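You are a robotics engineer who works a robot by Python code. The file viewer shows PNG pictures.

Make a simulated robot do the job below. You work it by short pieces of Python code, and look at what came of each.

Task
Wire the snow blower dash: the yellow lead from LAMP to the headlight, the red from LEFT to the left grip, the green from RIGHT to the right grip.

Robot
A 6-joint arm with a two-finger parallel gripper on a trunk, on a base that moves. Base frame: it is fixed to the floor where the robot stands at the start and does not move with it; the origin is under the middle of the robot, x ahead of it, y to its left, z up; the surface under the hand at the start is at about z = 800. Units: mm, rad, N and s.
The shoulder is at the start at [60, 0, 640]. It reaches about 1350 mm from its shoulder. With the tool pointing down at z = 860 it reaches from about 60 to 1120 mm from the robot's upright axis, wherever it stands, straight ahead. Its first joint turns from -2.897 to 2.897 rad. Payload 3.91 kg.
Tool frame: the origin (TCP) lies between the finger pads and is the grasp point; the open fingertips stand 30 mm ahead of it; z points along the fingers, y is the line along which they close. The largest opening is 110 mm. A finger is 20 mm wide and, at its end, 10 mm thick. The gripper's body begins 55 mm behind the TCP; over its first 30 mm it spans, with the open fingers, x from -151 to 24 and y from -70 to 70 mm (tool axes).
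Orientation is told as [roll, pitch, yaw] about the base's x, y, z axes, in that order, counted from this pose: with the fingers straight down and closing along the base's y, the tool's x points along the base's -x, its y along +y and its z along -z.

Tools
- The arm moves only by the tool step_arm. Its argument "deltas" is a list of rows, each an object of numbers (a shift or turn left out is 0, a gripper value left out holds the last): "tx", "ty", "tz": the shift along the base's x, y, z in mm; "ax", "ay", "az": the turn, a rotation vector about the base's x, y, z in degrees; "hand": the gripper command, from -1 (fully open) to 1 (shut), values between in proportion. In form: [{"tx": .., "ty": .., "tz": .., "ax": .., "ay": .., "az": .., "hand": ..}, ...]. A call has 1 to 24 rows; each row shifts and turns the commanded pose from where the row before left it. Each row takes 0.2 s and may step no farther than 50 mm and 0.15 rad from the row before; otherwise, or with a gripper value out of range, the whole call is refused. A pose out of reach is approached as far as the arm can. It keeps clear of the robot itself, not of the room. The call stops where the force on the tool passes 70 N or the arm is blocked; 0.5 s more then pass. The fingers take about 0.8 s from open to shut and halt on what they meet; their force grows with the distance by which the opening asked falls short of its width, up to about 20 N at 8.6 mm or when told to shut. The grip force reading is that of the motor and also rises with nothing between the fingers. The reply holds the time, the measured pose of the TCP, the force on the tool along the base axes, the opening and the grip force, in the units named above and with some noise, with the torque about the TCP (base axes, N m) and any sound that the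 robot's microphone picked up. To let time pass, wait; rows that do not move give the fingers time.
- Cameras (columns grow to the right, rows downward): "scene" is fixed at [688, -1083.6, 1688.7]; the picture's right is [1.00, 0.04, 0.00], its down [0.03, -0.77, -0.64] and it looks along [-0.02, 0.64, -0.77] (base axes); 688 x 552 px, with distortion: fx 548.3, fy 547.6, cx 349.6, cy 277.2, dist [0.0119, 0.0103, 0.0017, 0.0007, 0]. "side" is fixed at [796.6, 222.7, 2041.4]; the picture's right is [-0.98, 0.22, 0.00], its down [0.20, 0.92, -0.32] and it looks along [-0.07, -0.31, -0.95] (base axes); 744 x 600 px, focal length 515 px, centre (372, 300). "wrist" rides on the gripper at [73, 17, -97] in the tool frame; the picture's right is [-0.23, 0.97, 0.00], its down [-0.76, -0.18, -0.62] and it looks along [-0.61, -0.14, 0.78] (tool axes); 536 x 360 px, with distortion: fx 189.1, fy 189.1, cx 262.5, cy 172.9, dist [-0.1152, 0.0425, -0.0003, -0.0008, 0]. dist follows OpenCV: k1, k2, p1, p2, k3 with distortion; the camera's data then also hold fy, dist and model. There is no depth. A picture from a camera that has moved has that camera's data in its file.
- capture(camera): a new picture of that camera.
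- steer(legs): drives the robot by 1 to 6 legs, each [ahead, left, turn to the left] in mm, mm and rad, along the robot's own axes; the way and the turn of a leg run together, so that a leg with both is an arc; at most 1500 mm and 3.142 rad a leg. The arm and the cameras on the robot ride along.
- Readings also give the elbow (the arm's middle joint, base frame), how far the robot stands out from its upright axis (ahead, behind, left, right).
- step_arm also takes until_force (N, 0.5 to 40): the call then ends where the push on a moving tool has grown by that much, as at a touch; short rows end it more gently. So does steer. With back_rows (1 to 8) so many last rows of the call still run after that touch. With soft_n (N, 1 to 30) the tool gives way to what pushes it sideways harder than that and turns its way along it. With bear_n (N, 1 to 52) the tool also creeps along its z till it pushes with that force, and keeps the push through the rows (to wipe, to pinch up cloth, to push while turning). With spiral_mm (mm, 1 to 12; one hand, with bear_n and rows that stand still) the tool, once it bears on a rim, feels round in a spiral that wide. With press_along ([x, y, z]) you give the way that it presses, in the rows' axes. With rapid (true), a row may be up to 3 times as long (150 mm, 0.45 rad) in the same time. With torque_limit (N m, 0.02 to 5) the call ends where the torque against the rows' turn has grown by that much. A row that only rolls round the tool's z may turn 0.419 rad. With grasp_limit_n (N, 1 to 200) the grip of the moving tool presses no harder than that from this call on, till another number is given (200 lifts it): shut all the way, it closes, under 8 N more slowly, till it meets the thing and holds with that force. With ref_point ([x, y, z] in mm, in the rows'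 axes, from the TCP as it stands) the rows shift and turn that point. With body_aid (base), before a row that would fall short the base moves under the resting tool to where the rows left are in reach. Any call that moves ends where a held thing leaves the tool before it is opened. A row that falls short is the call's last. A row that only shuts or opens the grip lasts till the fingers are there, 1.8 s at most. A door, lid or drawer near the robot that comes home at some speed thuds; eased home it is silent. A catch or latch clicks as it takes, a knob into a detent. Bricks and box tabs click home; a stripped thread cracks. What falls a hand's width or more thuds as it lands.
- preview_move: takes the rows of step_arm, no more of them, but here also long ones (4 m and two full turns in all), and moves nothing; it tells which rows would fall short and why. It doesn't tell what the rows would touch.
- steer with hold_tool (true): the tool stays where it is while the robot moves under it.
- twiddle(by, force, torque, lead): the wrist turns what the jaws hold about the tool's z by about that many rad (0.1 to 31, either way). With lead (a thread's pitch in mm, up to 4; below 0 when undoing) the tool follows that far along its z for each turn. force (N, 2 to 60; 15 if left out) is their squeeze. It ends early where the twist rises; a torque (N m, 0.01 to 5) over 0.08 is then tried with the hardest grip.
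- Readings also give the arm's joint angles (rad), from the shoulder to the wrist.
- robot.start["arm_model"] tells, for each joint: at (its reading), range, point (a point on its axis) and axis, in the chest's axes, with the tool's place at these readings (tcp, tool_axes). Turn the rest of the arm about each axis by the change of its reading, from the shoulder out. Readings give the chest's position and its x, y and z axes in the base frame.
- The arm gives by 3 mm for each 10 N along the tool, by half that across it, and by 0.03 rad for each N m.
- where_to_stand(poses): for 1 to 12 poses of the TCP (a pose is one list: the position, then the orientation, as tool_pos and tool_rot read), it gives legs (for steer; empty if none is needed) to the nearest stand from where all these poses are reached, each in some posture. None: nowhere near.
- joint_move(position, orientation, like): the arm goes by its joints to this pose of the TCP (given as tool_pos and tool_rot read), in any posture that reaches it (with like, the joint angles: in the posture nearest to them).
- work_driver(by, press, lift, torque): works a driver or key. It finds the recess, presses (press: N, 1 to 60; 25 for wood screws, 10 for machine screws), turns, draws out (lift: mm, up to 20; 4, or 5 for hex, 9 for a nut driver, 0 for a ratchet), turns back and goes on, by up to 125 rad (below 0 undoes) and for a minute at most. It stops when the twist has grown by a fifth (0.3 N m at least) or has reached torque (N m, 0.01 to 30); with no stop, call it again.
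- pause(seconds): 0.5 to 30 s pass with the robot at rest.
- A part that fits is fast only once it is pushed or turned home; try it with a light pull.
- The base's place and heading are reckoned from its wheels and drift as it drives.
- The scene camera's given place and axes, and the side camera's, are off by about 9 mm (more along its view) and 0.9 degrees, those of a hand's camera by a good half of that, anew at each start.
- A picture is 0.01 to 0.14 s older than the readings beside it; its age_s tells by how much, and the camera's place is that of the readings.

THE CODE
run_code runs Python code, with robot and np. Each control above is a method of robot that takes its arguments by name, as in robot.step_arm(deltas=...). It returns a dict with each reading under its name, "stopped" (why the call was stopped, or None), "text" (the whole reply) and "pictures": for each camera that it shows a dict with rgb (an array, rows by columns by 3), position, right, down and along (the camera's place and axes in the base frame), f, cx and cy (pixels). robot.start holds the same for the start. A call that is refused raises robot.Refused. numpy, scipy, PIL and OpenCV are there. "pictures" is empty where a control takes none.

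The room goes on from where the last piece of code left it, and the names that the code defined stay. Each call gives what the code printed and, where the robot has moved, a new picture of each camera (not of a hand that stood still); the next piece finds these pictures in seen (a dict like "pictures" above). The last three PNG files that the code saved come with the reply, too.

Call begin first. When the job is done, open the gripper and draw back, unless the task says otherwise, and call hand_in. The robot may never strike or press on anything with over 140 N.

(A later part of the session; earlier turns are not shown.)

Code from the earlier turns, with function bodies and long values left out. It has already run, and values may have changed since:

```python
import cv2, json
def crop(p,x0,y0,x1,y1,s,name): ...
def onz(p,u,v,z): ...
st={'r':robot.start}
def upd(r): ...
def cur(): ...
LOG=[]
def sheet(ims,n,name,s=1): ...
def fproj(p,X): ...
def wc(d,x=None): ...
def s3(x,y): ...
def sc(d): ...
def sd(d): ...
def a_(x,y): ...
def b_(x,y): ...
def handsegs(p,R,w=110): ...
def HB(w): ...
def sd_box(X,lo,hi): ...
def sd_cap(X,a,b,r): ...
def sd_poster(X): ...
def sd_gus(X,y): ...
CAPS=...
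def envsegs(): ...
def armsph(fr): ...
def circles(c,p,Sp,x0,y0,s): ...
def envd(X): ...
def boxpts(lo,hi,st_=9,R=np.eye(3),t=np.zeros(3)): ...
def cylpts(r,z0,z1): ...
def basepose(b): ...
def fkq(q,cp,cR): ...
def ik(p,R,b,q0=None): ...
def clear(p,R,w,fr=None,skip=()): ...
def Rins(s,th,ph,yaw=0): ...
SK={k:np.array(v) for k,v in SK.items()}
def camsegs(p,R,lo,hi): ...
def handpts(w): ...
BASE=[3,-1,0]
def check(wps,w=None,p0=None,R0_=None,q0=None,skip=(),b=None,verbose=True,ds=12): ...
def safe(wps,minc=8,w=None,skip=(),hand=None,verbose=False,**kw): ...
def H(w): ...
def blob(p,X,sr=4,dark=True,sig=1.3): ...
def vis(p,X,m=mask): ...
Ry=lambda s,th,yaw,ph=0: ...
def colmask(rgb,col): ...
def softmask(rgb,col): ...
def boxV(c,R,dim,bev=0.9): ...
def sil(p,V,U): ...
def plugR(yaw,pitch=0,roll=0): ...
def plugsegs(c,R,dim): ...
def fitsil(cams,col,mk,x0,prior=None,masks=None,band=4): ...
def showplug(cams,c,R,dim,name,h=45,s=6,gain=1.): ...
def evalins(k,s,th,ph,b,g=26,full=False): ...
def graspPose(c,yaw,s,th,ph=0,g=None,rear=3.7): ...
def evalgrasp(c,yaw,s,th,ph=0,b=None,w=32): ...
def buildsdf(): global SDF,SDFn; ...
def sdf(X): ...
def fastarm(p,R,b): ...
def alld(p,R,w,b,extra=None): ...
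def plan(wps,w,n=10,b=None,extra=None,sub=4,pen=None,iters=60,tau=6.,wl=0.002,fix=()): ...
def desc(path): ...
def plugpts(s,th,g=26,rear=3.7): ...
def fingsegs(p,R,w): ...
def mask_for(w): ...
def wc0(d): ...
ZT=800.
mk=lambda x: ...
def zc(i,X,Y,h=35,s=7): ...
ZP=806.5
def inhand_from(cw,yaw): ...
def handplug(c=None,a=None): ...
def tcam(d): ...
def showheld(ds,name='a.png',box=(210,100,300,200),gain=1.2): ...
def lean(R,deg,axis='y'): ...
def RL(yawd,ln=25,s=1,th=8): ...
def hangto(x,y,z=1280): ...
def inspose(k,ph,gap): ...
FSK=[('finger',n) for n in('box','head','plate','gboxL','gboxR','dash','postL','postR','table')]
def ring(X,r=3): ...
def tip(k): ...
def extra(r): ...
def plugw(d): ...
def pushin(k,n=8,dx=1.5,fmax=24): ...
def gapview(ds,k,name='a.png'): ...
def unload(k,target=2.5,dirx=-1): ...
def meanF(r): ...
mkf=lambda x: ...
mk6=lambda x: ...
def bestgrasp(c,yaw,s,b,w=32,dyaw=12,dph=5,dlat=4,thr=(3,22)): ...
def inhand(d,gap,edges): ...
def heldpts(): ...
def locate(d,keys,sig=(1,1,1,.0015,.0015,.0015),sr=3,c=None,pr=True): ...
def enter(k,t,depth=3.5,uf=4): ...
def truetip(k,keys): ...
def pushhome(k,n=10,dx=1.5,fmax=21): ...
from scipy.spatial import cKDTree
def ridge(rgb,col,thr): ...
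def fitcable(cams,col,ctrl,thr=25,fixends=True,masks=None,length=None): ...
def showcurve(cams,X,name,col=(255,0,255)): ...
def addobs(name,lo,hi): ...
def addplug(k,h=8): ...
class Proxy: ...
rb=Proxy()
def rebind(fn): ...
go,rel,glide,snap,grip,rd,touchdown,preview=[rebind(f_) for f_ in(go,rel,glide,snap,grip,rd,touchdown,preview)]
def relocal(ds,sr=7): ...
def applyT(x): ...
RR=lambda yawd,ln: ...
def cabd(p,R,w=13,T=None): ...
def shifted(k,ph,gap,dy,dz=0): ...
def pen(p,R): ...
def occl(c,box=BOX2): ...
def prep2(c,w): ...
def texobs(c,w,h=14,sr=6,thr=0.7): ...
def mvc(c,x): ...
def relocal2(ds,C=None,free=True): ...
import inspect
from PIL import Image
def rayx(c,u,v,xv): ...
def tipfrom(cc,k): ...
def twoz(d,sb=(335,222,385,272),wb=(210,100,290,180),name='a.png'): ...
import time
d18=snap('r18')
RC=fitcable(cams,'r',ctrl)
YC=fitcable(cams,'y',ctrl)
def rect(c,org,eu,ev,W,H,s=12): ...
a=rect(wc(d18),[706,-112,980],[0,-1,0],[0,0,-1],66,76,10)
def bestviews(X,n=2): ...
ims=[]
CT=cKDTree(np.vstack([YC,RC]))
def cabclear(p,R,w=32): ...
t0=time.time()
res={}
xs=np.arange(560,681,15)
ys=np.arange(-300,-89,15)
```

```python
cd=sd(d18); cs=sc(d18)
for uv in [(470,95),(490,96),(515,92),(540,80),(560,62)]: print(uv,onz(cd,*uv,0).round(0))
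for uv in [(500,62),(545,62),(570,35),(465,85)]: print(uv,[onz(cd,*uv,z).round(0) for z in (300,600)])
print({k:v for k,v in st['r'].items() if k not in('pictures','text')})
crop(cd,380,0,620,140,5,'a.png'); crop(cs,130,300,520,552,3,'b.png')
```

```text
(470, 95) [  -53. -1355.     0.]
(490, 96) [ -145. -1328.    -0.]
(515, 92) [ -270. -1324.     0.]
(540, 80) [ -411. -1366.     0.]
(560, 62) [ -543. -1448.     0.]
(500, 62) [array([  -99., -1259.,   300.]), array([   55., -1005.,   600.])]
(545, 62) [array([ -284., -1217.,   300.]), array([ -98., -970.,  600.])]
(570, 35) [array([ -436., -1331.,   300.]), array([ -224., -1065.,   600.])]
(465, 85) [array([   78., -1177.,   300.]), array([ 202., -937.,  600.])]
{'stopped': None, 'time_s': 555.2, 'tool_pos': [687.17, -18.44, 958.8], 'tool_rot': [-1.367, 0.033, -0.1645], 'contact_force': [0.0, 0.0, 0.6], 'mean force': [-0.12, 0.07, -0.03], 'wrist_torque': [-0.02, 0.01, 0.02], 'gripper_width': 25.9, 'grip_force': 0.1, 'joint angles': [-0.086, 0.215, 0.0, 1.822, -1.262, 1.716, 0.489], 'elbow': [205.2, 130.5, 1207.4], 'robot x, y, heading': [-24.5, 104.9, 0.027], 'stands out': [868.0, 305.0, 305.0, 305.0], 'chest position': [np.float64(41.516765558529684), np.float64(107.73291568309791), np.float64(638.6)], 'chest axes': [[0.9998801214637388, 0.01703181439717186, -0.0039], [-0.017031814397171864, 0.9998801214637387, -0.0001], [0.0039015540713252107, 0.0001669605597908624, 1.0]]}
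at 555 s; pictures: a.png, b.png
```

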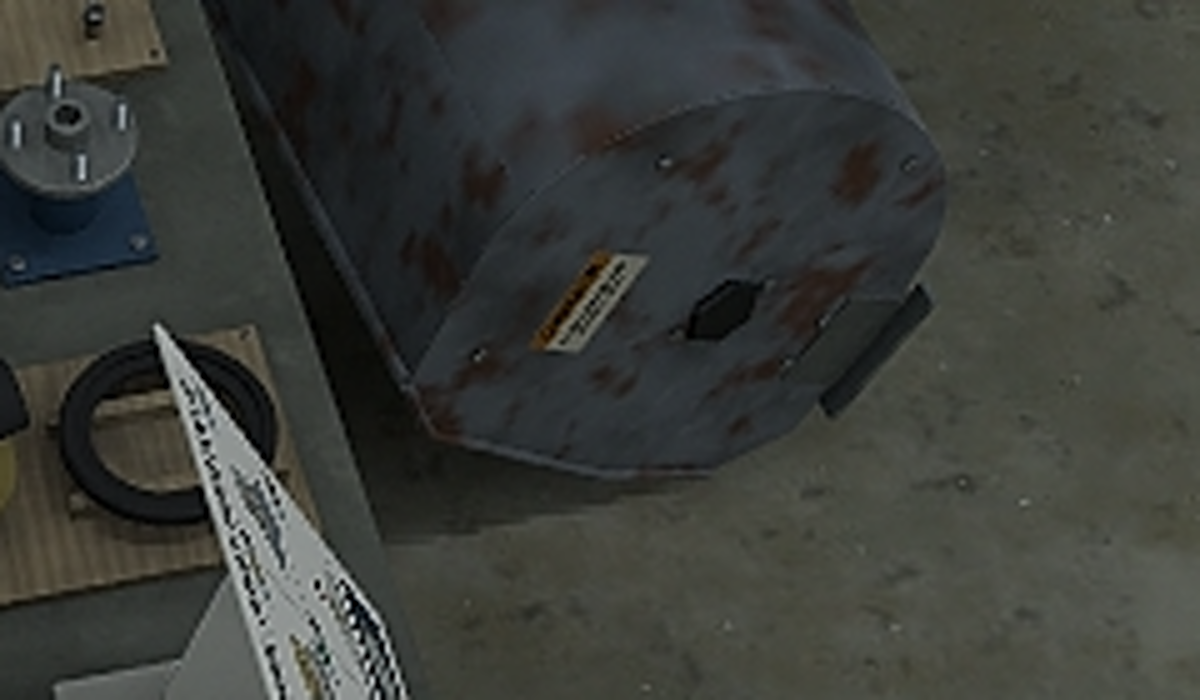

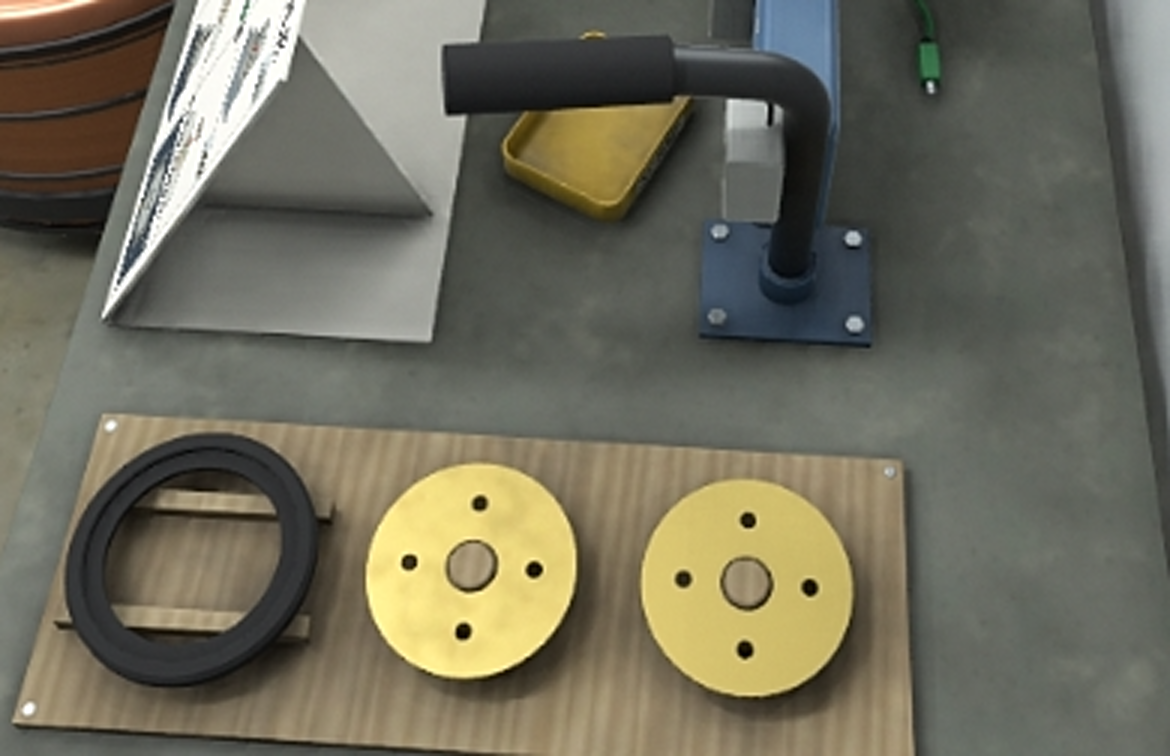

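```python
def insv(k,s,th,ph,b,g=25.6,rear=3.7):
    R=Rins(s,th,ph); o=[]
    for back,w in((13.25+rear,22),(13.25+rear+14,13)):
        p=SK[k]-[back,0,0]-R[:,2]*g
        X,nm=handpts(w); fin=nm=='finger'; Xw=X@R.T+p; dd=sdf(Xw); A,r=fastarm(p,R,b)
        o.append(min(dd[~fin].min(),(sdf(A)-r).min(),dd[fin].min()+15))
    return min(o)
for s in (-1,1):
  for th in (-15,-10,-5,0,3,6,10,15):
    row=[]
    for by in (100,-100,-300,-500,-650):
        b=[-20,by,0]
        v=max((insv('GR',s,th,ph,b),ph) for ph in range(-70,-20,3))
        v2=max((insv('GR',s,th,ph,b),ph) for ph in range(40,100,5))
        row.append(f'{by}: in {v[0]:.0f}@{v[1]} out {v2[0]:.0f}@{v2[1]}')
    print(s,th,' | '.join(row))
```

```text
-1 -15 100: in -8@-43 out -13@80 | -100: in -8@-43 out -11@40 | -300: in -8@-43 out 6@55 | -500: in -8@-43 out 15@80 | -650: in -8@-43 out 16@85
-1 -10 100: in -3@-43 out -25@80 | -100: in -3@-43 out -13@45 | -300: in -3@-43 out 5@60 | -500: in -3@-43 out 17@80 | -650: in -3@-43 out 18@85
-1 -5 100: in 3@-46 out -37@80 | -100: in 3@-46 out -11@45 | -300: in 3@-46 out 7@60 | -500: in 3@-46 out 20@85 | -650: in 3@-46 out 20@85
-1 0 100: in 8@-46 out -46@80 | -100: in 8@-46 out -9@50 | -300: in 8@-46 out 7@60 | -500: in 10@-49 out 22@85 | -650: in 11@-49 out 22@85
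-1 3 100: in 10@-46 out -52@90 | -100: in 10@-46 out -5@50 | -300: in 10@-46 out 7@60 | -500: in 10@-46 out 22@85 | -650: in 10@-46 out 22@85
-1 6 100: in 11@-46 out -53@90 | -100: in 11@-46 out -5@50 | -300: in 11@-46 out 7@60 | -500: in 11@-46 out 21@85 | -650: in 11@-46 out 21@85
-1 10 100: in 14@-49 out -52@95 | -100: in 14@-49 out -5@50 | -300: in 14@-49 out 7@60 | -500: in 14@-49 out 21@85 | -650: in 14@-49 out 21@85
-1 15 100: in 13@-46 out -43@40 | -100: in 14@-46 out -6@50 | -300: in 14@-46 out 6@60 | -500: in 14@-46 out 21@85 | -650: in 14@-46 out 21@85
1 -15 100: in -8@-43 out -13@80 | -100: in -8@-43 out -11@40 | -300: in -8@-43 out 6@55 | -500: in -8@-43 out 15@80 | -650: in -8@-43 out 16@85
1 -10 100: in -3@-43 out -25@80 | -100: in -3@-43 out -13@45 | -300: in -3@-43 out 5@60 | -500: in -3@-43 out 17@80 | -650: in -3@-43 out 18@85
1 -5 100: in 3@-46 out -37@80 | -100: in 3@-46 out -11@45 | -300: in 3@-46 out 7@60 | -500: in 3@-46 out 20@85 | -650: in 3@-46 out 20@85
1 0 100: in 8@-46 out -46@80 | -100: in 8@-46 out -9@50 | -300: in 8@-46 out 7@60 | -500: in 10@-49 out 22@85 | -650: in 11@-49 out 22@85
1 3 100: in 10@-46 out -52@90 | -100: in 11@-49 out -5@50 | -300: in 15@-49 out 7@60 | -500: in 15@-49 out 22@85 | -650: in 15@-49 out 22@85
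1 6 100: in 12@-49 out -53@90 | -100: in 14@-52 out -5@50 | -300: in 14@-52 out 7@60 | -500: in 14@-52 out 21@85 | -650: in 14@-52 out 21@85
1 10 100: in 9@-49 out -52@95 | -100: in 10@-52 out -5@50 | -300: in 10@-52 out 7@60 | -500: in 10@-52 out 21@85 | -650: in 10@-52 out 21@85
1 15 100: in 5@-49 out -43@40 | -100: in 5@-49 out -6@50 | -300: in 5@-49 out 6@60 | -500: in 5@-49 out 21@85 | -650: in 5@-49 out 21@85
at 555 s; pictures: none, as the robot has not moved
```

```python
xs=np.arange(560,700,20); ys=np.arange(-690,-590,15)
b=[-20,-650,0]
def gv(c,yaw,s,th,b,w=26):
    p,R=graspPose(c,yaw,s,th); X,nm=handpts(w); fin=nm=='finger'; Xw=X@R.T+p; dd=np.minimum(sdf(Xw),Xw[:,2]-ZT); A,r=fastarm(p,R,b)
    return min(dd[~fin].min(),(sdf(A)-r).min())
for yawd in (-90,-60,-120):
  for s in (1,-1):
    print('yaw',yawd,'s',s); print('     ',''.join(f'{v:9d}' for v in xs))
    for y in ys:
        row=''
        for xx in xs:
            v=max((min(gv([xx,y,ZP],np.radians(yawd),s,th,b),25)+th*0.01,th) for th in (-10,-15,-20,-25))
            row+=f'{v[0]:5.0f}/{v[1]:3d}' if v[0]>3 else '        .'
        print(y,row)
```

```text
yaw -90 s 1
            560      580      600      620      640      660      680
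-690    25/-20   25/-20   25/-15   25/-15   24/-15    4/-10        .
-675    25/-20   25/-20   23/-20   20/-20   20/-25    4/-15        .
-660    21/-25   21/-25   19/-25   21/-20   20/-20    4/-15        .
-645    19/-25   19/-25   21/-25   18/-25   15/-25    4/-20        .
-630     4/-25    5/-25    8/-25   12/-25   16/-25    4/-25        .
-615         .        .        .        .        .    5/-25        .
-600         .        .        .        .        .        .        .
yaw -90 s -1
            560      580      600      620      640      660      680
-690         .        .    5/-10    7/-10    7/-10    7/-10        .
-675         .        .        .        .        .        .        .
-660         .        .        .        .        .        .        .
-645         .        .        .        .        .        .        .
-630         .        .        .        .        .        .        .
-615         .        .        .        .        .        .        .
-600         .        .        .        .        .        .        .
yaw -60 s 1
            560      580      600      620      640      660      680
-690    16/-25   25/-20   25/-20   25/-15   25/-15   25/-15   24/-15
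-675    16/-25   21/-25   25/-20   25/-20   22/-20   20/-15   20/-15
-660     7/-25   16/-25   21/-25   19/-25   16/-25   14/-25   13/-20
-645         .    9/-25   18/-25   21/-25    7/-25    6/-25    6/-25
-630         .        .    4/-25    7/-25        .        .        .
-615         .        .        .        .        .        .        .
-600         .        .        .        .        .        .        .
yaw -60 s -1
            560      580      600      620      640      660      680
-690         .        .    3/-10    7/-10    7/-10    7/-10    7/-10
-675         .        .        .        .        .        .    7/-10
-660         .        .        .        .        .        .        .
-645         .        .        .        .        .        .        .
-630         .        .        .        .        .        .        .
-615         .        .        .        .        .        .        .
-600         .        .        .        .        .        .        .
yaw -120 s 1
            560      580      600      620      640      660      680
-690    25/-20   24/-20   16/-25        .        .        .        .
-675    25/-20   21/-20   16/-25        .        .        .        .
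-660    20/-25   17/-25   16/-25        .        .        .        .
-645    14/-25   14/-25    8/-25        .        .        .        .
-630         .        .        .        .        .        .        .
-615         .        .        .        .        .        .        .
-600         .        .        .        .        .        .        .
yaw -120 s -1
            560      580      600      620      640      660      680
-690         .        .        .        .    4/-10    3/-10    3/-10
-675         .        .        .        .        .        .        .
-660         .        .        .        .        .        .        .
-645         .        .        .        .        .        .        .
-630         .        .        .        .        .        .        .
-615         .        .        .        .        .        .        .
-600         .        .        .        .        .        .        .
at 555 s; pictures: none, as the robot has not moved
```

```python
xs=np.arange(615,666,10); ys=np.arange(-265,-194,10)
for by in (105,170,240):
  b=[-20,by,0]
  for yawd in (90,105,120):
    print('base',by,'yaw',yawd); print('     ',''.join(f'{v:10d}' for v in xs))
    for y in ys:
        row='';mx=-9
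        for xx in xs:
            v=max((alld(*graspPose([xx,y,ZP],np.radians(yawd),-1,th,rear=5),24,b).min()+th*0.01,th) for th in (4,7,10,13))
            cv=cabclear(*graspPose([xx,y,ZP],np.radians(yawd),-1,v[1],rear=5),24); mx=max(mx,v[0])
            row+=f'{v[0]:4.0f}/{cv:2.0f}/{v[1]:2d}' if v[0]>6 else '         .'
        if mx>6: print(y,row)
for th in (4,7,10,13):
    for ph in (-46,-49,-52):
        R=Rins(-1,th,ph); p=SK['GR']-[18.25,0,0]-R[:,2]*25.6
        q,ok,fr=ik(p,R,BASE); print(th,ph,ok,q.round(2),clear(p,R,20,fr,skip=FSK)[:4])
```

```text
base 105 yaw 90
             615       625       635       645       655       665
-225          .   7/-1/ 4         .         .         .         .
-215   11/-1/ 4  15/-1/ 4  14/ 2/ 4  12/11/ 4   6/15/ 7         .
-205   16/ 1/ 4  15/-1/ 7  18/-1/ 7  14/ 7/ 7   7/14/10         .
-195   15/ 3/ 7  15/-1/ 7  18/ 0/10  16/ 3/10   7/11/13         .
base 105 yaw 105
             615       625       635       645       655       665
-255          .         .         .   6/ 1/ 4         .         .
-245          .         .   6/ 7/ 4   9/ 4/ 4         .         .
-235          .   7/ 3/ 4  12/11/ 4   9/12/ 4         .         .
-225    8/-0/ 4  13/-1/ 4  18/ 8/ 4   9/17/ 4         .         .
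-215   14/ 1/ 4  19/ 1/ 4  19/ 4/ 4   9/13/ 4         .         .
-205   15/-0/ 7  19/ 0/ 7  17/-0/ 7   8/ 9/ 4         .         .
-195   15/-1/10  20/-1/10  15/ 0/10   7/ 6/ 7         .         .
base 105 yaw 120
             615       625       635       645       655       665
-245          .         .  10/11/ 4         .         .         .
-235          .  11/ 5/ 4  15/15/ 4         .         .         .
-225   12/-1/ 4  17/ 2/ 4  16/11/ 4         .         .         .
-215   18/-0/ 4  19/ 1/ 7  16/ 7/ 4         .         .         .
-205   18/-1/ 7  18/ 0/10  12/ 4/ 7         .         .         .
-195   19/ 0/13  13/-1/13   9/ 1/10         .         .         .
base 170 yaw 90
             615       625       635       645       655       665
-225   11/-1/ 4   7/-1/ 4         .         .         .         .
-215   17/-1/ 4  15/-1/ 4  14/ 2/ 4  12/11/ 4   6/15/ 7         .
-205   16/ 1/ 4  19/-1/ 7  18/-1/ 7  14/ 7/ 7   7/14/10         .
-195   18/ 3/ 7  20/-1/10  21/ 0/10  16/ 3/10   7/11/13         .
base 170 yaw 105
             615       625       635       645       655       665
-255          .         .   8/ 6/ 4   9/ 1/ 4         .         .
-245          .   8/ 6/ 4  13/ 7/ 4   9/ 4/ 4         .         .
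-235    9/ 0/ 4  14/ 3/ 4  19/11/ 4   9/12/ 4         .         .
-225   15/-0/ 4  20/-1/ 4  19/ 8/ 4   9/17/ 4         .         .
-215   21/ 1/ 4  21/ 1/ 4  17/ 4/ 7   9/13/ 4         .         .
-205   21/-0/ 7  21/ 0/10  17/-0/ 7   7/ 9/ 7         .         .
-195   22/-1/10  22/-1/13  15/ 0/10   7/ 6/ 7         .         .
base 170 yaw 120
             615       625       635       645       655       665
-265          .         .   7/ 3/ 4         .         .         .
-255          .   6/10/ 4  12/ 3/ 4         .         .         .
-245    6/-0/ 4  12/ 8/ 4  16/11/ 4         .         .         .
-235   13/ 0/ 4  18/ 5/ 4  16/15/ 4         .         .         .
-225   19/-1/ 4  23/ 2/ 4  16/11/ 4         .         .         .
-215   22/-1/ 7  22/ 1/ 7  14/ 7/ 4         .         .         .
-205   23/-1/10  18/ 0/10  12/ 4/ 7         .         .         .
-195   19/ 0/13  13/-1/13   9/ 1/10         .         .         .
base 240 yaw 90
             615       625       635       645       655       665
-235   11/ 0/ 4         .         .         .         .         .
-225   16/-1/ 4   7/-1/ 4         .         .         .         .
-215   19/-1/ 4  14/-1/ 4  10/ 2/ 4   8/11/ 7   6/15/ 7         .
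-205   20/ 1/ 7  16/-1/ 7  12/-1/ 7  12/ 7/10   7/14/10         .
-195   20/ 3/10  17/-1/10  15/ 0/13  15/ 4/13   7/11/13         .
base 240 yaw 105
             615       625       635       645       655       665
-255          .   9/ 8/ 4  13/ 6/ 4   9/ 1/ 4         .         .
-245    9/ 0/ 4  15/ 6/ 4  19/ 7/ 4   9/ 4/ 4         .         .
-235   15/ 0/ 4  21/ 3/ 4  19/11/ 4   9/12/ 4         .         .
-225   21/-0/ 4  22/-1/ 7  17/ 8/ 7   9/17/ 4         .         .
-215   22/ 0/ 7  22/ 1/10  15/ 4/10   7/13/ 7         .         .
-205   22/-0/10  22/ 0/13  14/ 1/13         .         .         .
-195   21/ 0/13  17/-1/13  13/-0/13         .         .         .
base 240 yaw 120
             615       625       635       645       655       665
-265          .   8/12/ 4  13/ 3/ 4         .         .         .
-255    8/ 1/ 4  13/10/ 4  16/ 3/ 4         .         .         .
-245   13/-0/ 4  19/ 8/ 4  16/11/ 4         .         .         .
-235   20/ 0/ 4  22/ 5/ 7  16/15/ 4         .         .         .
-225   22/-0/ 7  19/ 2/ 7  12/11/ 7         .         .         .
-215   22/-1/13  17/ 1/10   9/ 7/ 7         .         .         .
-205   18/-1/13  13/-0/13   6/ 4/10         .         .         .
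-195   11/ 0/13   8/-1/13         .         .         .         .
4 -46 True [ 0.73  0.43  0.    1.35 -0.72  0.86 -0.4 ] [(10.4, 'body', 'tubeR'), (10.7, 'body', 'bendR'), (14.5, 'body', 'gripR'), (17.7, 'body', 'dash')]
4 -49 True [ 0.72  0.42  0.    1.38 -0.8   0.83 -0.33] [(11.2, 'arm', 'head'), (12.4, 'arm', 'plate'), (15.6, 'body', 'tubeR'), (15.7, 'body', 'bendR')]
4 -52 True [ 0.71  0.42  0.    1.4  -0.89  0.81 -0.26] [(5.1, 'arm', 'head'), (5.5, 'arm', 'plate'), (16.1, 'arm', 'poster'), (16.2, 'body', 'dash')]
7 -46 True [ 0.74  0.42  0.    1.37 -0.69  0.8  -0.42] [(11.9, 'body', 'tubeR'), (13.1, 'body', 'bendR'), (14.3, 'body', 'gripR'), (20.4, 'copper', 'dash')]
7 -49 True [ 0.73  0.41  0.    1.4  -0.78  0.77 -0.35] [(17.1, 'body', 'tubeR'), (17.1, 'copper', 'dash'), (17.8, 'body', 'bendR'), (19.3, 'arm', 'head')]
7 -52 True [ 0.72  0.4   0.    1.43 -0.87  0.75 -0.27] [(14.1, 'arm', 'poster'), (14.2, 'arm', 'plate'), (14.4, 'arm', 'head'), (14.6, 'copper', 'dash')]
10 -46 True [ 0.75  0.4   0.    1.4  -0.66  0.74 -0.44] [(13.3, 'body', 'tubeR'), (13.9, 'body', 'gripR'), (15.9, 'body', 'bendR'), (20.5, 'copper', 'dash')]
10 -49 True [ 0.74  0.4   0.    1.42 -0.75  0.71 -0.37] [(16.1, 'copper', 'dash'), (16.2, 'arm', 'poster'), (16.8, 'copper', 'head'), (18.5, 'body', 'tubeR')]
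10 -52 True [ 0.73  0.39  0.    1.45 -0.85  0.68 -0.29] [(10.7, 'arm', 'poster'), (12.1, 'copper', 'dash'), (12.9, 'copper', 'head'), (19.4, 'body', 'dash')]
13 -46 True [ 0.76  0.39  0.    1.42 -0.63  0.68 -0.47] [(13.8, 'body', 'gripR'), (14.5, 'body', 'tubeR'), (16.8, 'copper', 'head'), (18.1, 'arm', 'poster')]
13 -49 True [ 0.75  0.38  0.    1.45 -0.72  0.64 -0.4 ] [(11.4, 'copper', 'head'), (12.7, 'arm', 'poster'), (16.9, 'copper', 'dash'), (18.7, 'body', 'gripR')]
13 -52 True [ 0.74  0.38  0.    1.47 -0.83  0.62 -0.31] [(7.1, 'arm', 'poster'), (7.4, 'copper', 'head'), (11.7, 'copper', 'dash'), (22.2, 'body', 'dash')]
at 555 s; pictures: none, as the robot has not moved
```

```python
d=[dd for dd in LOG if dd['tag']=='r9'][0]
crop(sd(d),315,345,360,390,16,'a.png')
cs=sc(d);cd=sd(d)
cA=np.array([820,-40,ZP]); 
x,e=fitsil([cs,cd],'g',mkf,[820,-40,np.radians(90)]); print(x[:2],np.degrees(x[2]),e)
cA=np.r_[x[:2],ZP]; yawA=x[2]
for th in (-3,0,2,4,6,8):
    p,R=graspPose(cA,yawA,1,th,rear=4.5); q,ok,fr=ik(p,R,BASE)
    print('grasp',th,ok,q.round(2),clear(p,R,30,fr,skip=[('finger','table')])[:3])
for by in (105,200):
  for th in (0,2,4,6,8):
    o=[]
    for ph in range(8,36,3):
        e,q=evalins('RIGHT',1,th,ph,[-20,by,0]); o.append((e,ph,q.round(2)))
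    print(by,th,max(o,key=lambda t:t[0][0]))
```

```text
[820.389 -39.15 ] 91.71924211289883 0.19240116437578375
grasp -3 True [ 0.19  0.39  0.    1.52 -0.06  1.23  1.39] [(17.6, 'copper', 'dash'), (28.1, 'copper', 'postL'), (34.8, 'arm', 'sill')]
grasp 0 True [ 0.21  0.39  0.    1.52 -0.    1.24  1.35] [(17.7, 'copper', 'dash'), (28.7, 'copper', 'postL'), (34.6, 'arm', 'sill')]
grasp 2 True [0.22 0.39 0.   1.51 0.04 1.25 1.33] [(17.6, 'copper', 'dash'), (29.2, 'copper', 'postL'), (34.3, 'arm', 'sill')]
grasp 4 True [0.23 0.4  0.   1.51 0.07 1.26 1.31] [(17.6, 'copper', 'dash'), (29.9, 'copper', 'postL'), (34.2, 'arm', 'sill')]
grasp 6 True [0.24 0.4  0.   1.5  0.11 1.27 1.29] [(17.6, 'copper', 'dash'), (30.6, 'copper', 'postL'), (31.4, 'arm', 'bendL')]
grasp 8 True [0.25 0.4  0.   1.5  0.14 1.28 1.27] [(17.6, 'copper', 'dash'), (26.5, 'arm', 'bendL'), (27.5, 'arm', 'postL')]
105 0 ((15.8, 'body', 'plate'), 17, array([0.77, 0.49, 0.  , 1.26, 0.21, 1.6 , 2.36]))
105 2 ((16.4, 'body', 'plugHEAD'), 17, array([0.77, 0.48, 0.  , 1.28, 0.23, 1.57, 2.35]))
105 4 ((16.3, 'body', 'plugHEAD'), 17, array([0.78, 0.47, 0.  , 1.29, 0.26, 1.54, 2.34]))
105 6 ((15.3, 'arm', 'poster'), 17, array([0.79, 0.46, 0.  , 1.31, 0.28, 1.51, 2.34]))
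105 8 ((13.7, 'arm', 'poster'), 17, array([0.79, 0.45, 0.  , 1.33, 0.31, 1.48, 2.32]))
200 0 ((7.2, 'body', 'plugHEAD'), 11, array([0.82, 0.59, 0.  , 1.08, 0.13, 1.61, 2.31]))
200 2 ((7.0, 'body', 'plugHEAD'), 11, array([0.83, 0.58, 0.  , 1.1 , 0.15, 1.58, 2.31]))
200 4 ((6.9, 'body', 'plugHEAD'), 11, array([0.84, 0.57, 0.  , 1.12, 0.18, 1.55, 2.3 ]))
200 6 ((6.8, 'body', 'plugHEAD'), 11, array([0.84, 0.56, 0.  , 1.14, 0.2 , 1.52, 2.29]))
200 8 ((6.8, 'body', 'plugHEAD'), 11, array([0.85, 0.55, 0.  , 1.16, 0.23, 1.49, 2.28]))
at 555 s; pictures: a.png
```

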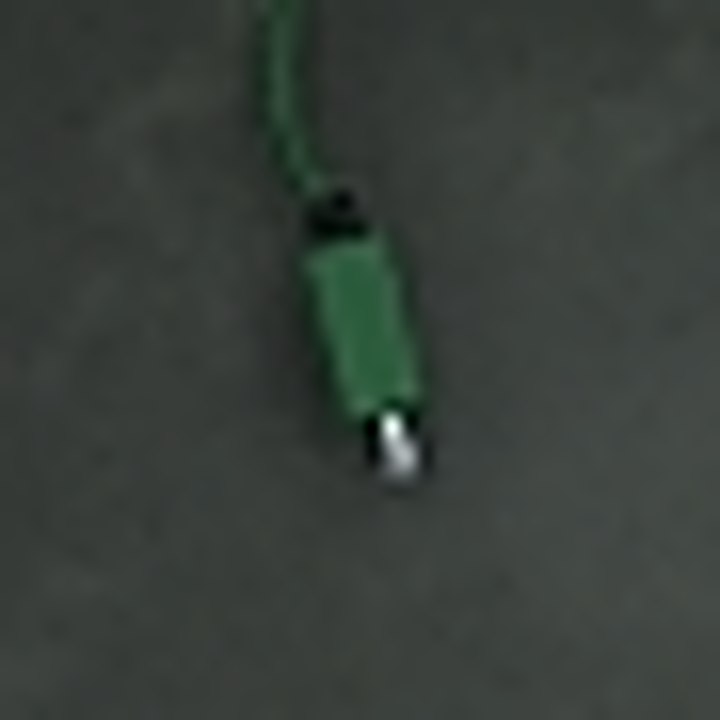

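```python
THA=4
pg,Rg=graspPose(cA,yawA,1,THA,rear=4.5)
p,R=cur()
pre=(pg+[0,0,18],Rg)
m1=(np.array([720,70,960.]),Rins(1,0,-25,np.radians(135)))
m2=(np.array([815,40,900.]),Rg)
print(check([m1,m2,pre],w=32,skip=[('finger','table')]))
```

```text
leg 0 [720.  70. 960.] (32.3, 'copper', 'sill', np.float64(0.53)) q [0.17 0.07 0.   1.74 0.39 1.1  0.49]
leg 1 [815.  40. 900.] (24.9, 'arm', 'sill', np.float64(1.0)) q [0.12 0.34 0.   1.46 0.07 1.35 1.42]
leg 2 [821. -45. 850.] (16.3, 'copper', 'dash', np.float64(0.44)) q [0.23 0.39 0.   1.48 0.07 1.29 1.31]
(16.3, 'copper', 'dash', np.float64(0.44))
at 555 s; pictures: none, as the robot has not moved
```

```python
pathA=plan([(p,R),m1,m2,pre],32,n=9,iters=30)
c=check(pathA[1:],w=32,skip=[('finger','table')]); print(c)
if c[0]>15:
    grip(32)
    r=safe(pathA[1:],step=14,astep=0.07,skip=[('finger','table')])
    d=snap('g1')
    x,e=fitsil([wc(d)],'g',mkf,[cA[0],cA[1],yawA],masks=[mask_for(32)]); print(x[:2],np.degrees(x[2]),e)
    crop(wc(d),190,70,330,210,6,'a.png')
```

```text
leg 0 [699. -21. 944.] (60.7, 'copper', 'sill', np.float64(1.0)) q [-0.06  0.26  0.    1.74 -1.11  1.7   0.59]
leg 1 [711. -23. 928.] (49.1, 'copper', 'sill', np.float64(1.0)) q [-0.04  0.28  0.    1.69 -0.96  1.67  0.69]
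leg 2 [724. -25. 914.] (45.1, 'copper', 'sill', np.float64(1.0)) q [-0.01  0.3   0.    1.64 -0.81  1.62  0.78]
leg 3 [738. -28. 901.] (44.9, 'copper', 'sill', np.float64(0.25)) q [ 0.03  0.31  0.    1.6  -0.67  1.55  0.87]
leg 4 [753. -30. 890.] (48.6, 'arm', 'sill', np.float64(1.0)) q [ 0.07  0.31  0.    1.58 -0.53  1.47  0.95]
leg 5 [769. -33. 878.] (45.8, 'arm', 'sill', np.float64(1.0)) q [ 0.1   0.32  0.    1.56 -0.39  1.39  1.02]
leg 6 [787. -35. 867.] (41.3, 'copper', 'dash', np.float64(1.0)) q [ 0.14  0.33  0.    1.55 -0.24  1.31  1.08]
leg 7 [808. -39. 857.] (32.7, 'arm', 'sill', np.float64(1.0)) q [ 0.18  0.36  0.    1.52 -0.09  1.27  1.14]
leg 8 [821. -45. 850.] (17.6, 'copper', 'dash', np.float64(1.0)) q [0.23 0.39 0.   1.48 0.07 1.29 1.31]
(17.6, 'copper', 'dash', np.float64(1.0))
t 556.6 pos [687.17, -18.34, 958.6] rot [-1.369, 0.035, -0.1645] F [-0.7, -0.4, 0.0] T [0.01, 0.01, 0.02] w 32.0 gf 0.0 stop None {}
min clearance (17.6, 'copper', 'dash', np.float64(1.0))
t 567.3 pos [820.95, -45.57, 849.8] rot [-0.004, 0.067, -1.5405] F [0.5, 0.2, 0.0] T [0.01, 0.01, 0.01] w 32.0 gf 0.1 stop None {}
[821.679 -40.03 ] 92.4695225186322 0.13013623634480753
at 568 s; pictures: scene, wrist, side, a.png
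```

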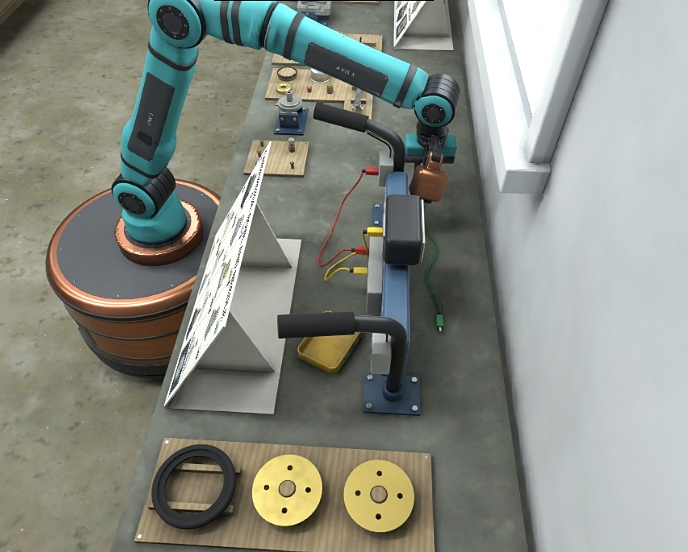

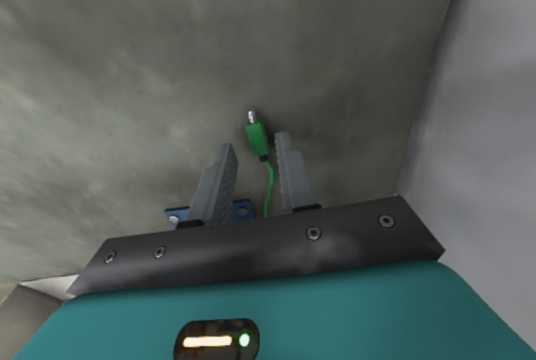

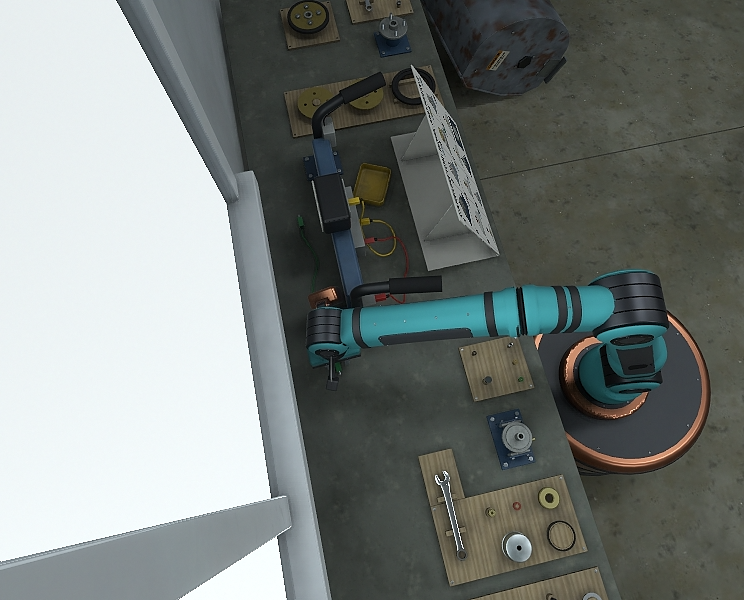

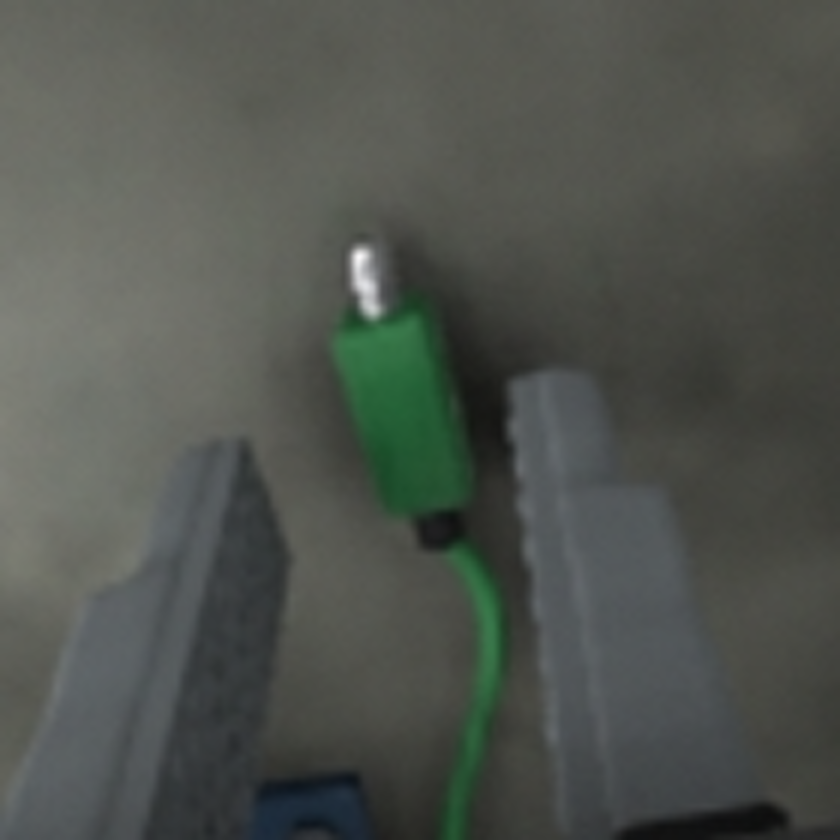

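```python
cA=np.r_[x[:2],ZP]; yawA=np.radians(92.1)
pg,Rg=graspPose(cA,yawA,1,THA,rear=4.5)
glide(pg+[0,0,12],Rg)
F=touchdown(pg,Rg)
rel(dz=0.3*max(F[2],0)+1,still=2)
dpre=snap('pre')
grip(0,n=7)
dG=snap('held'); dG['s']=1
a=np.asarray(Image.fromarray(dpre['wrist']['rgb']).crop((220,105,290,185)).resize((700,800),Image.BICUBIC)).astype(float)*1.6
b=np.asarray(Image.fromarray(dG['wrist']['rgb']).crop((220,105,290,185)).resize((700,800),Image.BICUBIC)).astype(float)*1.6
Image.fromarray(np.clip(np.hstack([a,b]),0,255).astype(np.uint8)).save('a.png')
```

```text
t 568.7 pos [821.64, -46.28, 842.5] rot [0.005, 0.07, -1.5395] F [-0.5, 0.2, -0.4] T [-0.04, 0.01, 0.0] w 32.0 gf 0.1 stop None {}
touch True F [-0.09 -0.55  1.9 ] tip z 799.4 [821.64 -46.08 830.1 ]
t 573.3 pos [821.53, -47.28, 832.1] rot [0.005, 0.07, -1.5395] F [-0.3, 0.1, -0.1] T [0.01, 0.02, -0.01] w 31.9 gf 0.0 stop None {}
t 575.5 pos [821.33, -47.18, 831.8] rot [0.005, 0.07, -1.5395] F [-0.7, -0.1, 0.6] T [-0.05, 0.0, -0.01] w 12.0 gf 20.0 stop None {}
at 576 s; pictures: scene, wrist, side, a.png
```

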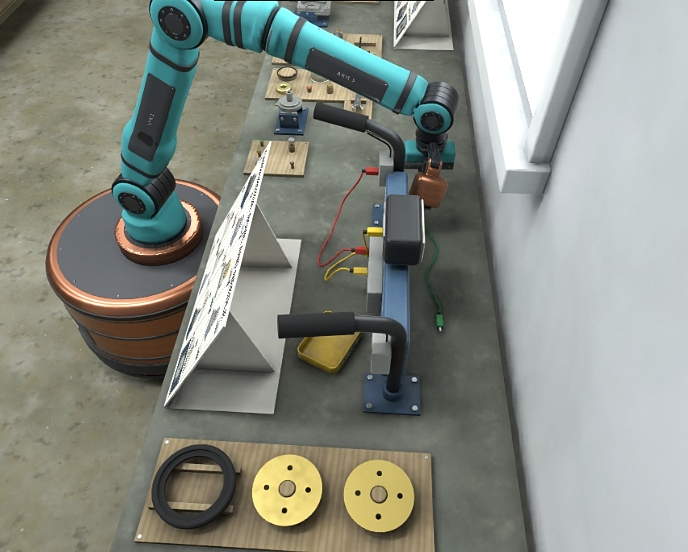

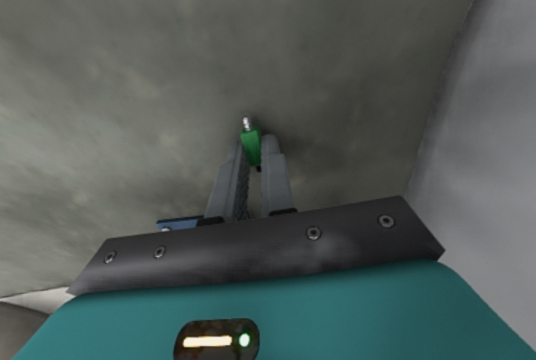

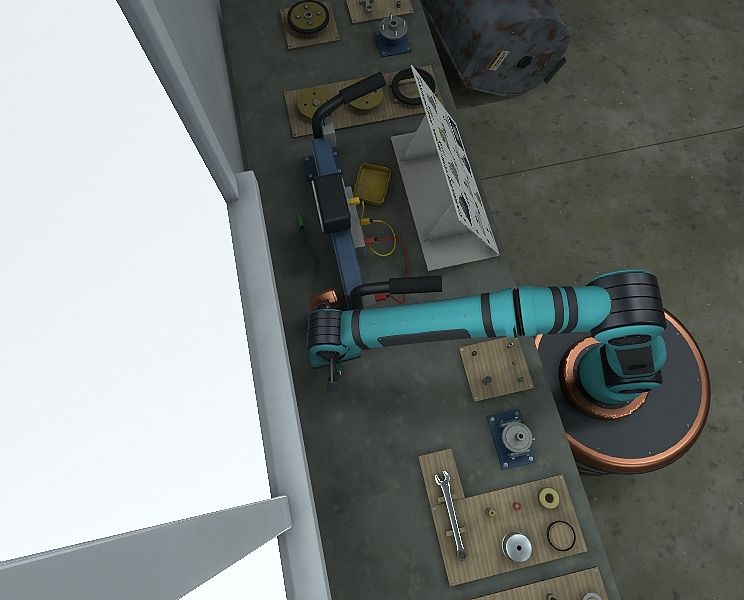

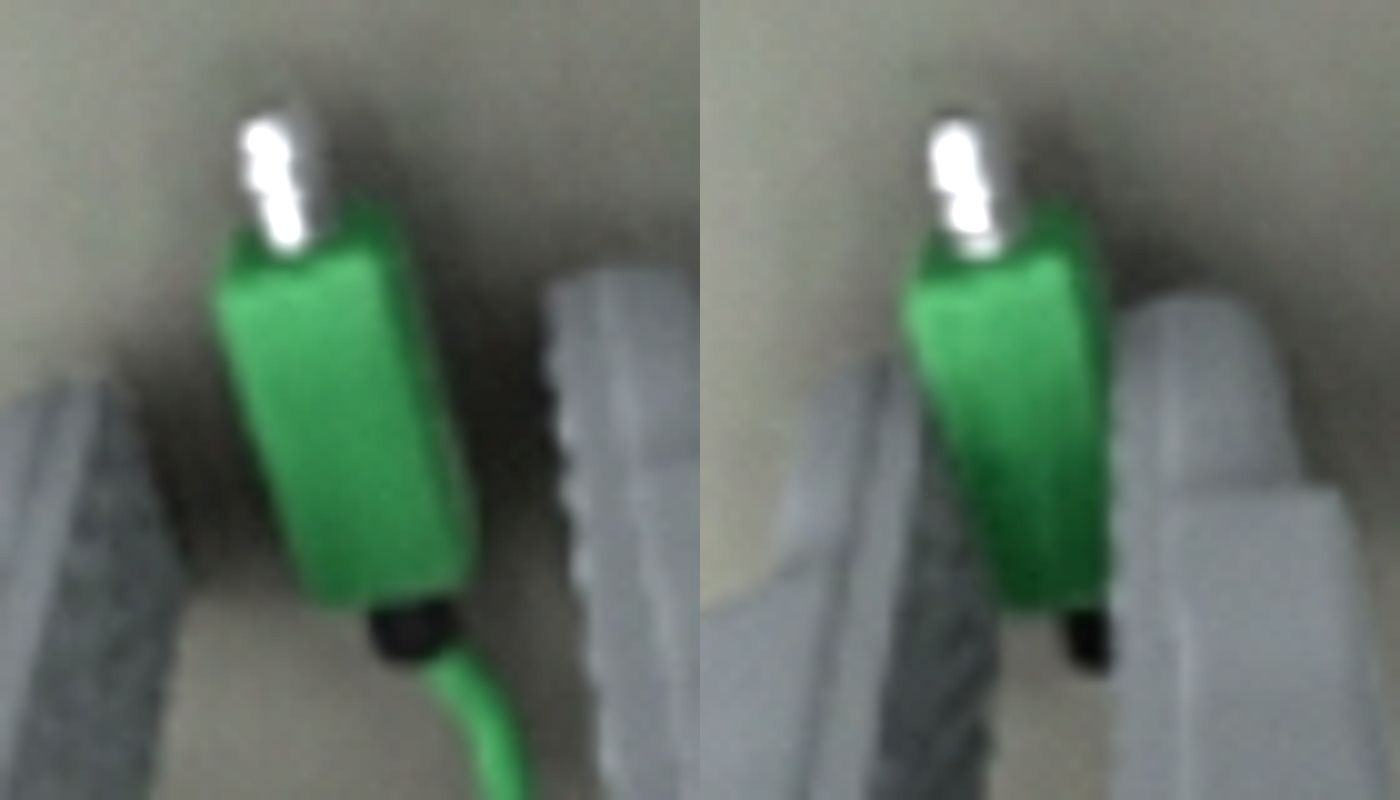

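```python
HC,HA=inhand(dG,1.0,[(254.5,165.7,-12.7),(249,131.3,12.8)]); print(HC,HA)
RA=lambda yawd,ln: lean(Rins(1,THA,0,np.radians(yawd)),ln)
p,R=cur()
wps=[(p+[0,0,30],R),(np.array([815,-55,980.]),RA(92,8)),(np.array([805,-120,1110.]),RA(90,20)),(np.array([810,-230,1200.]),RA(90,32))]
print(check(wps,skip=[('finger','table')]))
pathB=plan([wps[0]]+wps[1:],12,n=8,extra=heldpts(),iters=30)
print(check(pathB,skip=[('finger','table')]))
for w in pathB: print((w[0]+w[1]@(HC-HA*21)).round(0))
```

```text
edge at y -2.3 along 6.91
edge at y 0.8 along 8.46
[ 5.898  0.    25.731] [0.998 0.    0.07 ]
leg 0 [821. -47. 862.] (17.9, 'copper', 'dash', np.float64(0.33)) q [0.23 0.38 0.   1.47 0.07 1.3  1.31]
leg 1 [815. -55. 980.] (13.4, 'copper', 'dash', np.float64(0.4)) q [0.25 0.31 0.   1.37 0.1  1.35 1.29]
leg 2 [ 805. -120. 1110.] (34.4, 'copper', 'bendL', np.float64(0.08)) q [0.35 0.27 0.   1.2  0.18 1.37 1.22]
leg 3 [ 810. -230. 1200.] (59.6, 'finger', 'sill', np.float64(0.67)) q [0.5  0.33 0.   0.97 0.32 1.37 1.08]
(13.4, 'copper', 'dash', np.float64(0.4))
leg 0 [821. -47. 862.] (17.9, 'copper', 'dash', np.float64(0.33)) q [0.23 0.38 0.   1.47 0.07 1.3  1.31]
leg 1 [830. -58. 912.] (20.3, 'copper', 'dash', np.float64(0.2)) q [0.23 0.35 0.   1.43 0.05 1.27 1.21]
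leg 2 [822. -69. 959.] (34.2, 'copper', 'dash', np.float64(0.2)) q [0.24 0.31 0.   1.4  0.03 1.26 1.25]
leg 3 [ 818.  -86. 1007.] (31.2, 'body', 'bendL', np.float64(0.6)) q [0.27 0.29 0.   1.35 0.03 1.28 1.26]
leg 4 [ 814. -114. 1048.] (31.5, 'body', 'bendL', np.float64(0.2)) q [0.31 0.27 0.   1.3  0.08 1.28 1.21]
leg 5 [ 812. -143. 1087.] (42.0, 'body', 'sill', np.float64(0.25)) q [0.36 0.27 0.   1.24 0.13 1.29 1.17]
leg 6 [ 811. -172. 1124.] (53.0, 'body', 'sill', np.float64(0.25)) q [0.41 0.28 0.   1.16 0.19 1.31 1.13]
leg 7 [ 810. -201. 1162.] (57.3, 'finger', 'sill', np.float64(1.0)) q [0.46 0.3  0.   1.08 0.25 1.34 1.1 ]
leg 8 [ 810. -230. 1200.] (57.3, 'finger', 'sill', np.float64(0.25)) q [0.5  0.33 0.   0.97 0.32 1.37 1.08]
(17.9, 'copper', 'dash', np.float64(0.33))
[822. -60. 837.]
[834. -72. 888.]
[827. -84. 936.]
[ 824. -102.  984.]
[ 821. -129. 1026.]
[ 821. -157. 1064.]
[ 822. -186. 1102.]
[ 823. -215. 1140.]
[ 823. -243. 1179.]
at 576 s; pictures: none, as the robot has not moved
```

```python
glide(*pathB[0])
r=safe(pathB[1:7],step=10,astep=0.05,skip=[('finger','table')])
d=snap('g2'); showheld([dG,d],gain=1.5)
```

```text
t 578.2 pos [822.35, -45.19, 862.6] rot [0.005, 0.07, -1.5395] F [0.0, 0.1, -0.4] T [0.0, 0.0, 0.02] w 12.0 gf 19.7 stop None {}
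min clearance (21.1, 'copper', 'dash', np.float64(0.2))
t 588.3 pos [810.16, -173.29, 1123.4] rot [0.434, 0.01, -1.5315] F [-0.3, 0.3, 0.1] T [0.0, -0.01, -0.02] w 12.0 gf 19.8 stop None {}
at 589 s; pictures: scene, wrist, side, a.png
```

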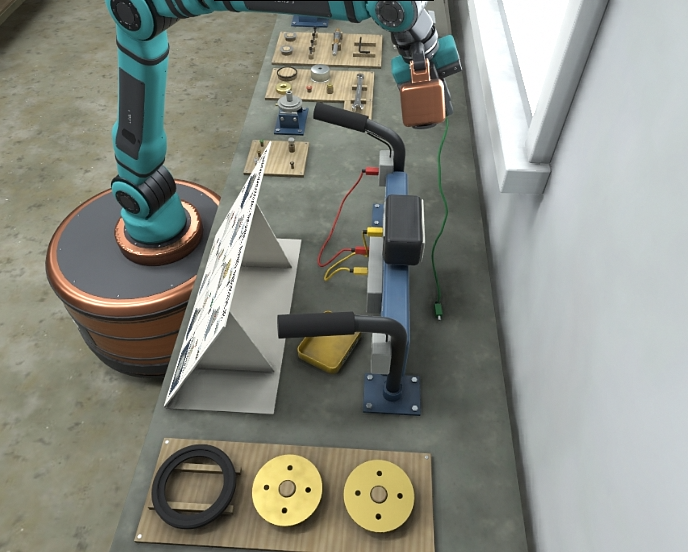

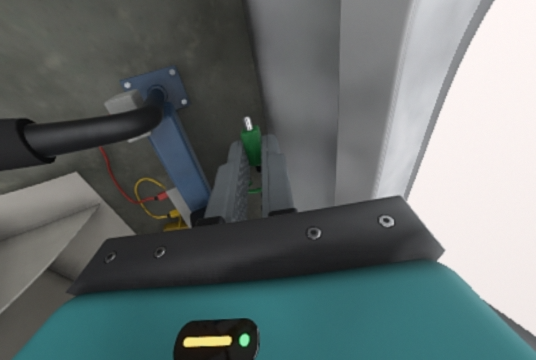

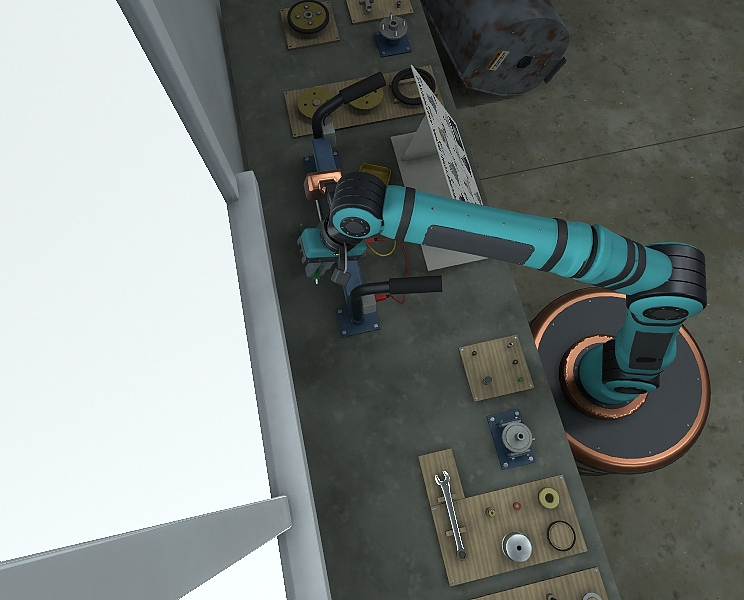

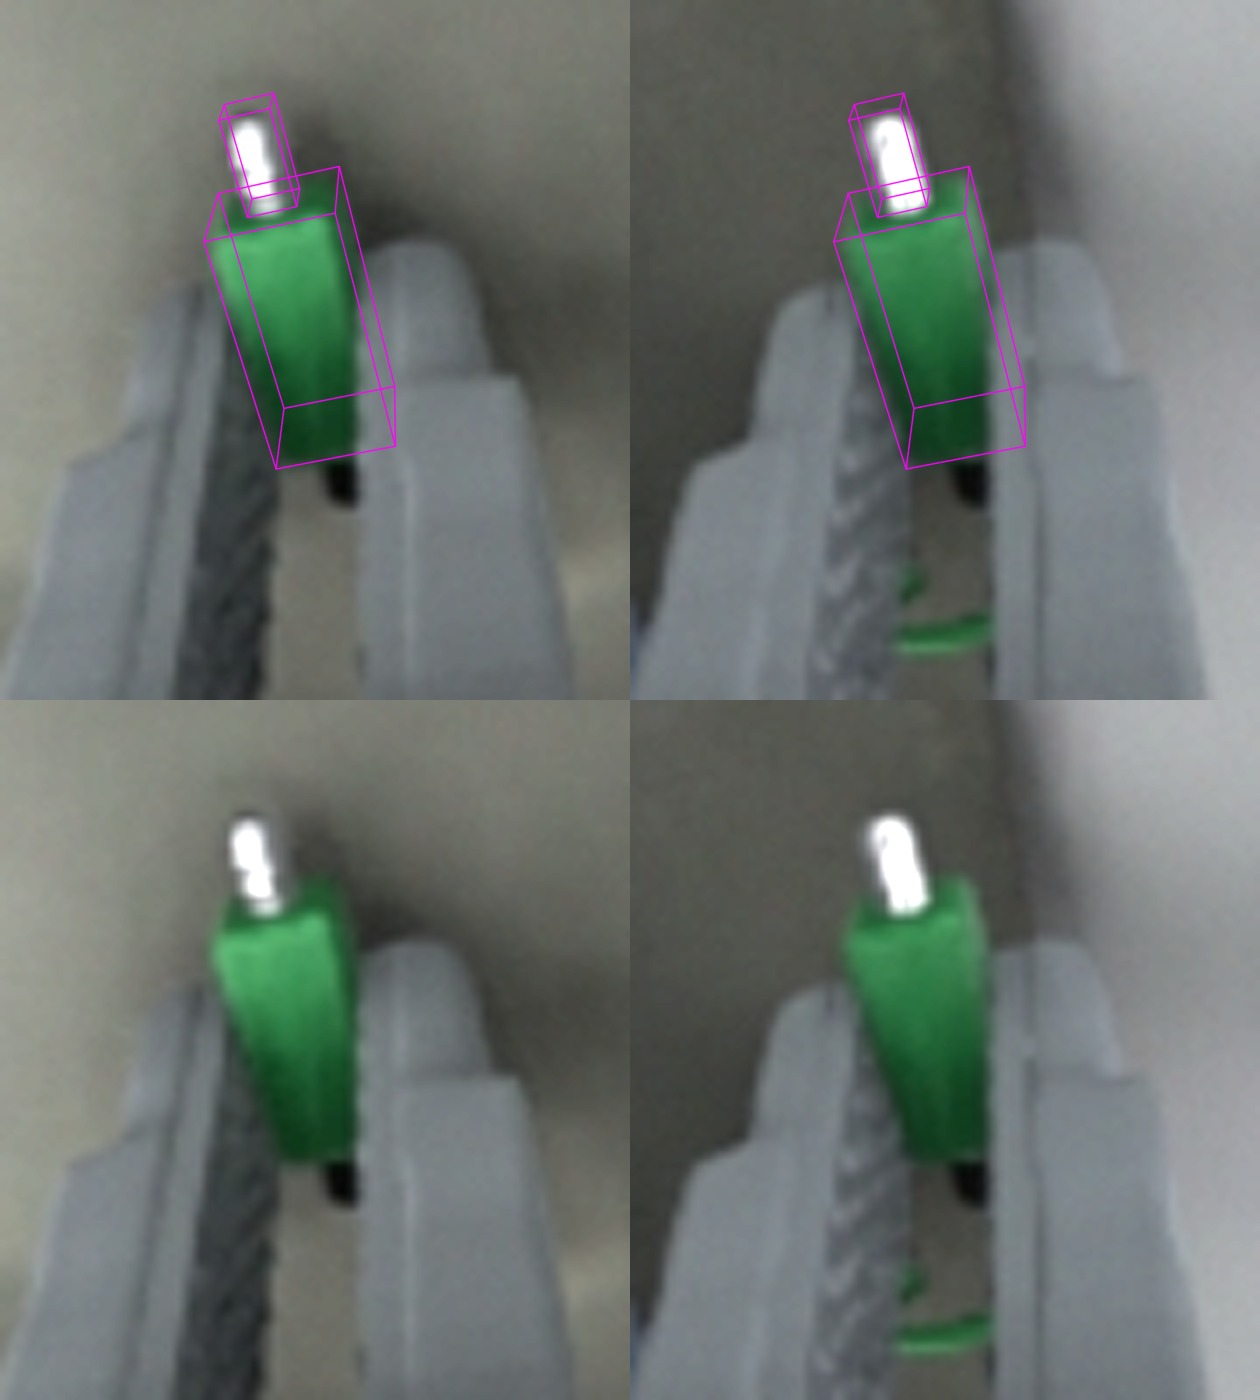

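```python
wps=pathB[7:]+[(np.array([808,-262,1235.]),RA(90,36)),(np.array([808,-255,1290.]),RA(90,42))]
r=safe(wps,step=7,astep=0.04)
upd(rb.pause(1.5))
d=snap('g3')
crop(sc(d),370,20,490,320,3.5,'a.png')
```

```text
min clearance (57.3, 'finger', 'sill', np.float64(0.25))
t 596.9 pos [806.66, -256.46, 1290.2] rot [0.736, 0.051, -1.5225] F [-0.2, -0.2, -0.1] T [0.01, 0.01, 0.0] w 11.9 gf 20.0 stop None {}
at 599 s; pictures: scene, wrist, side, a.png
```

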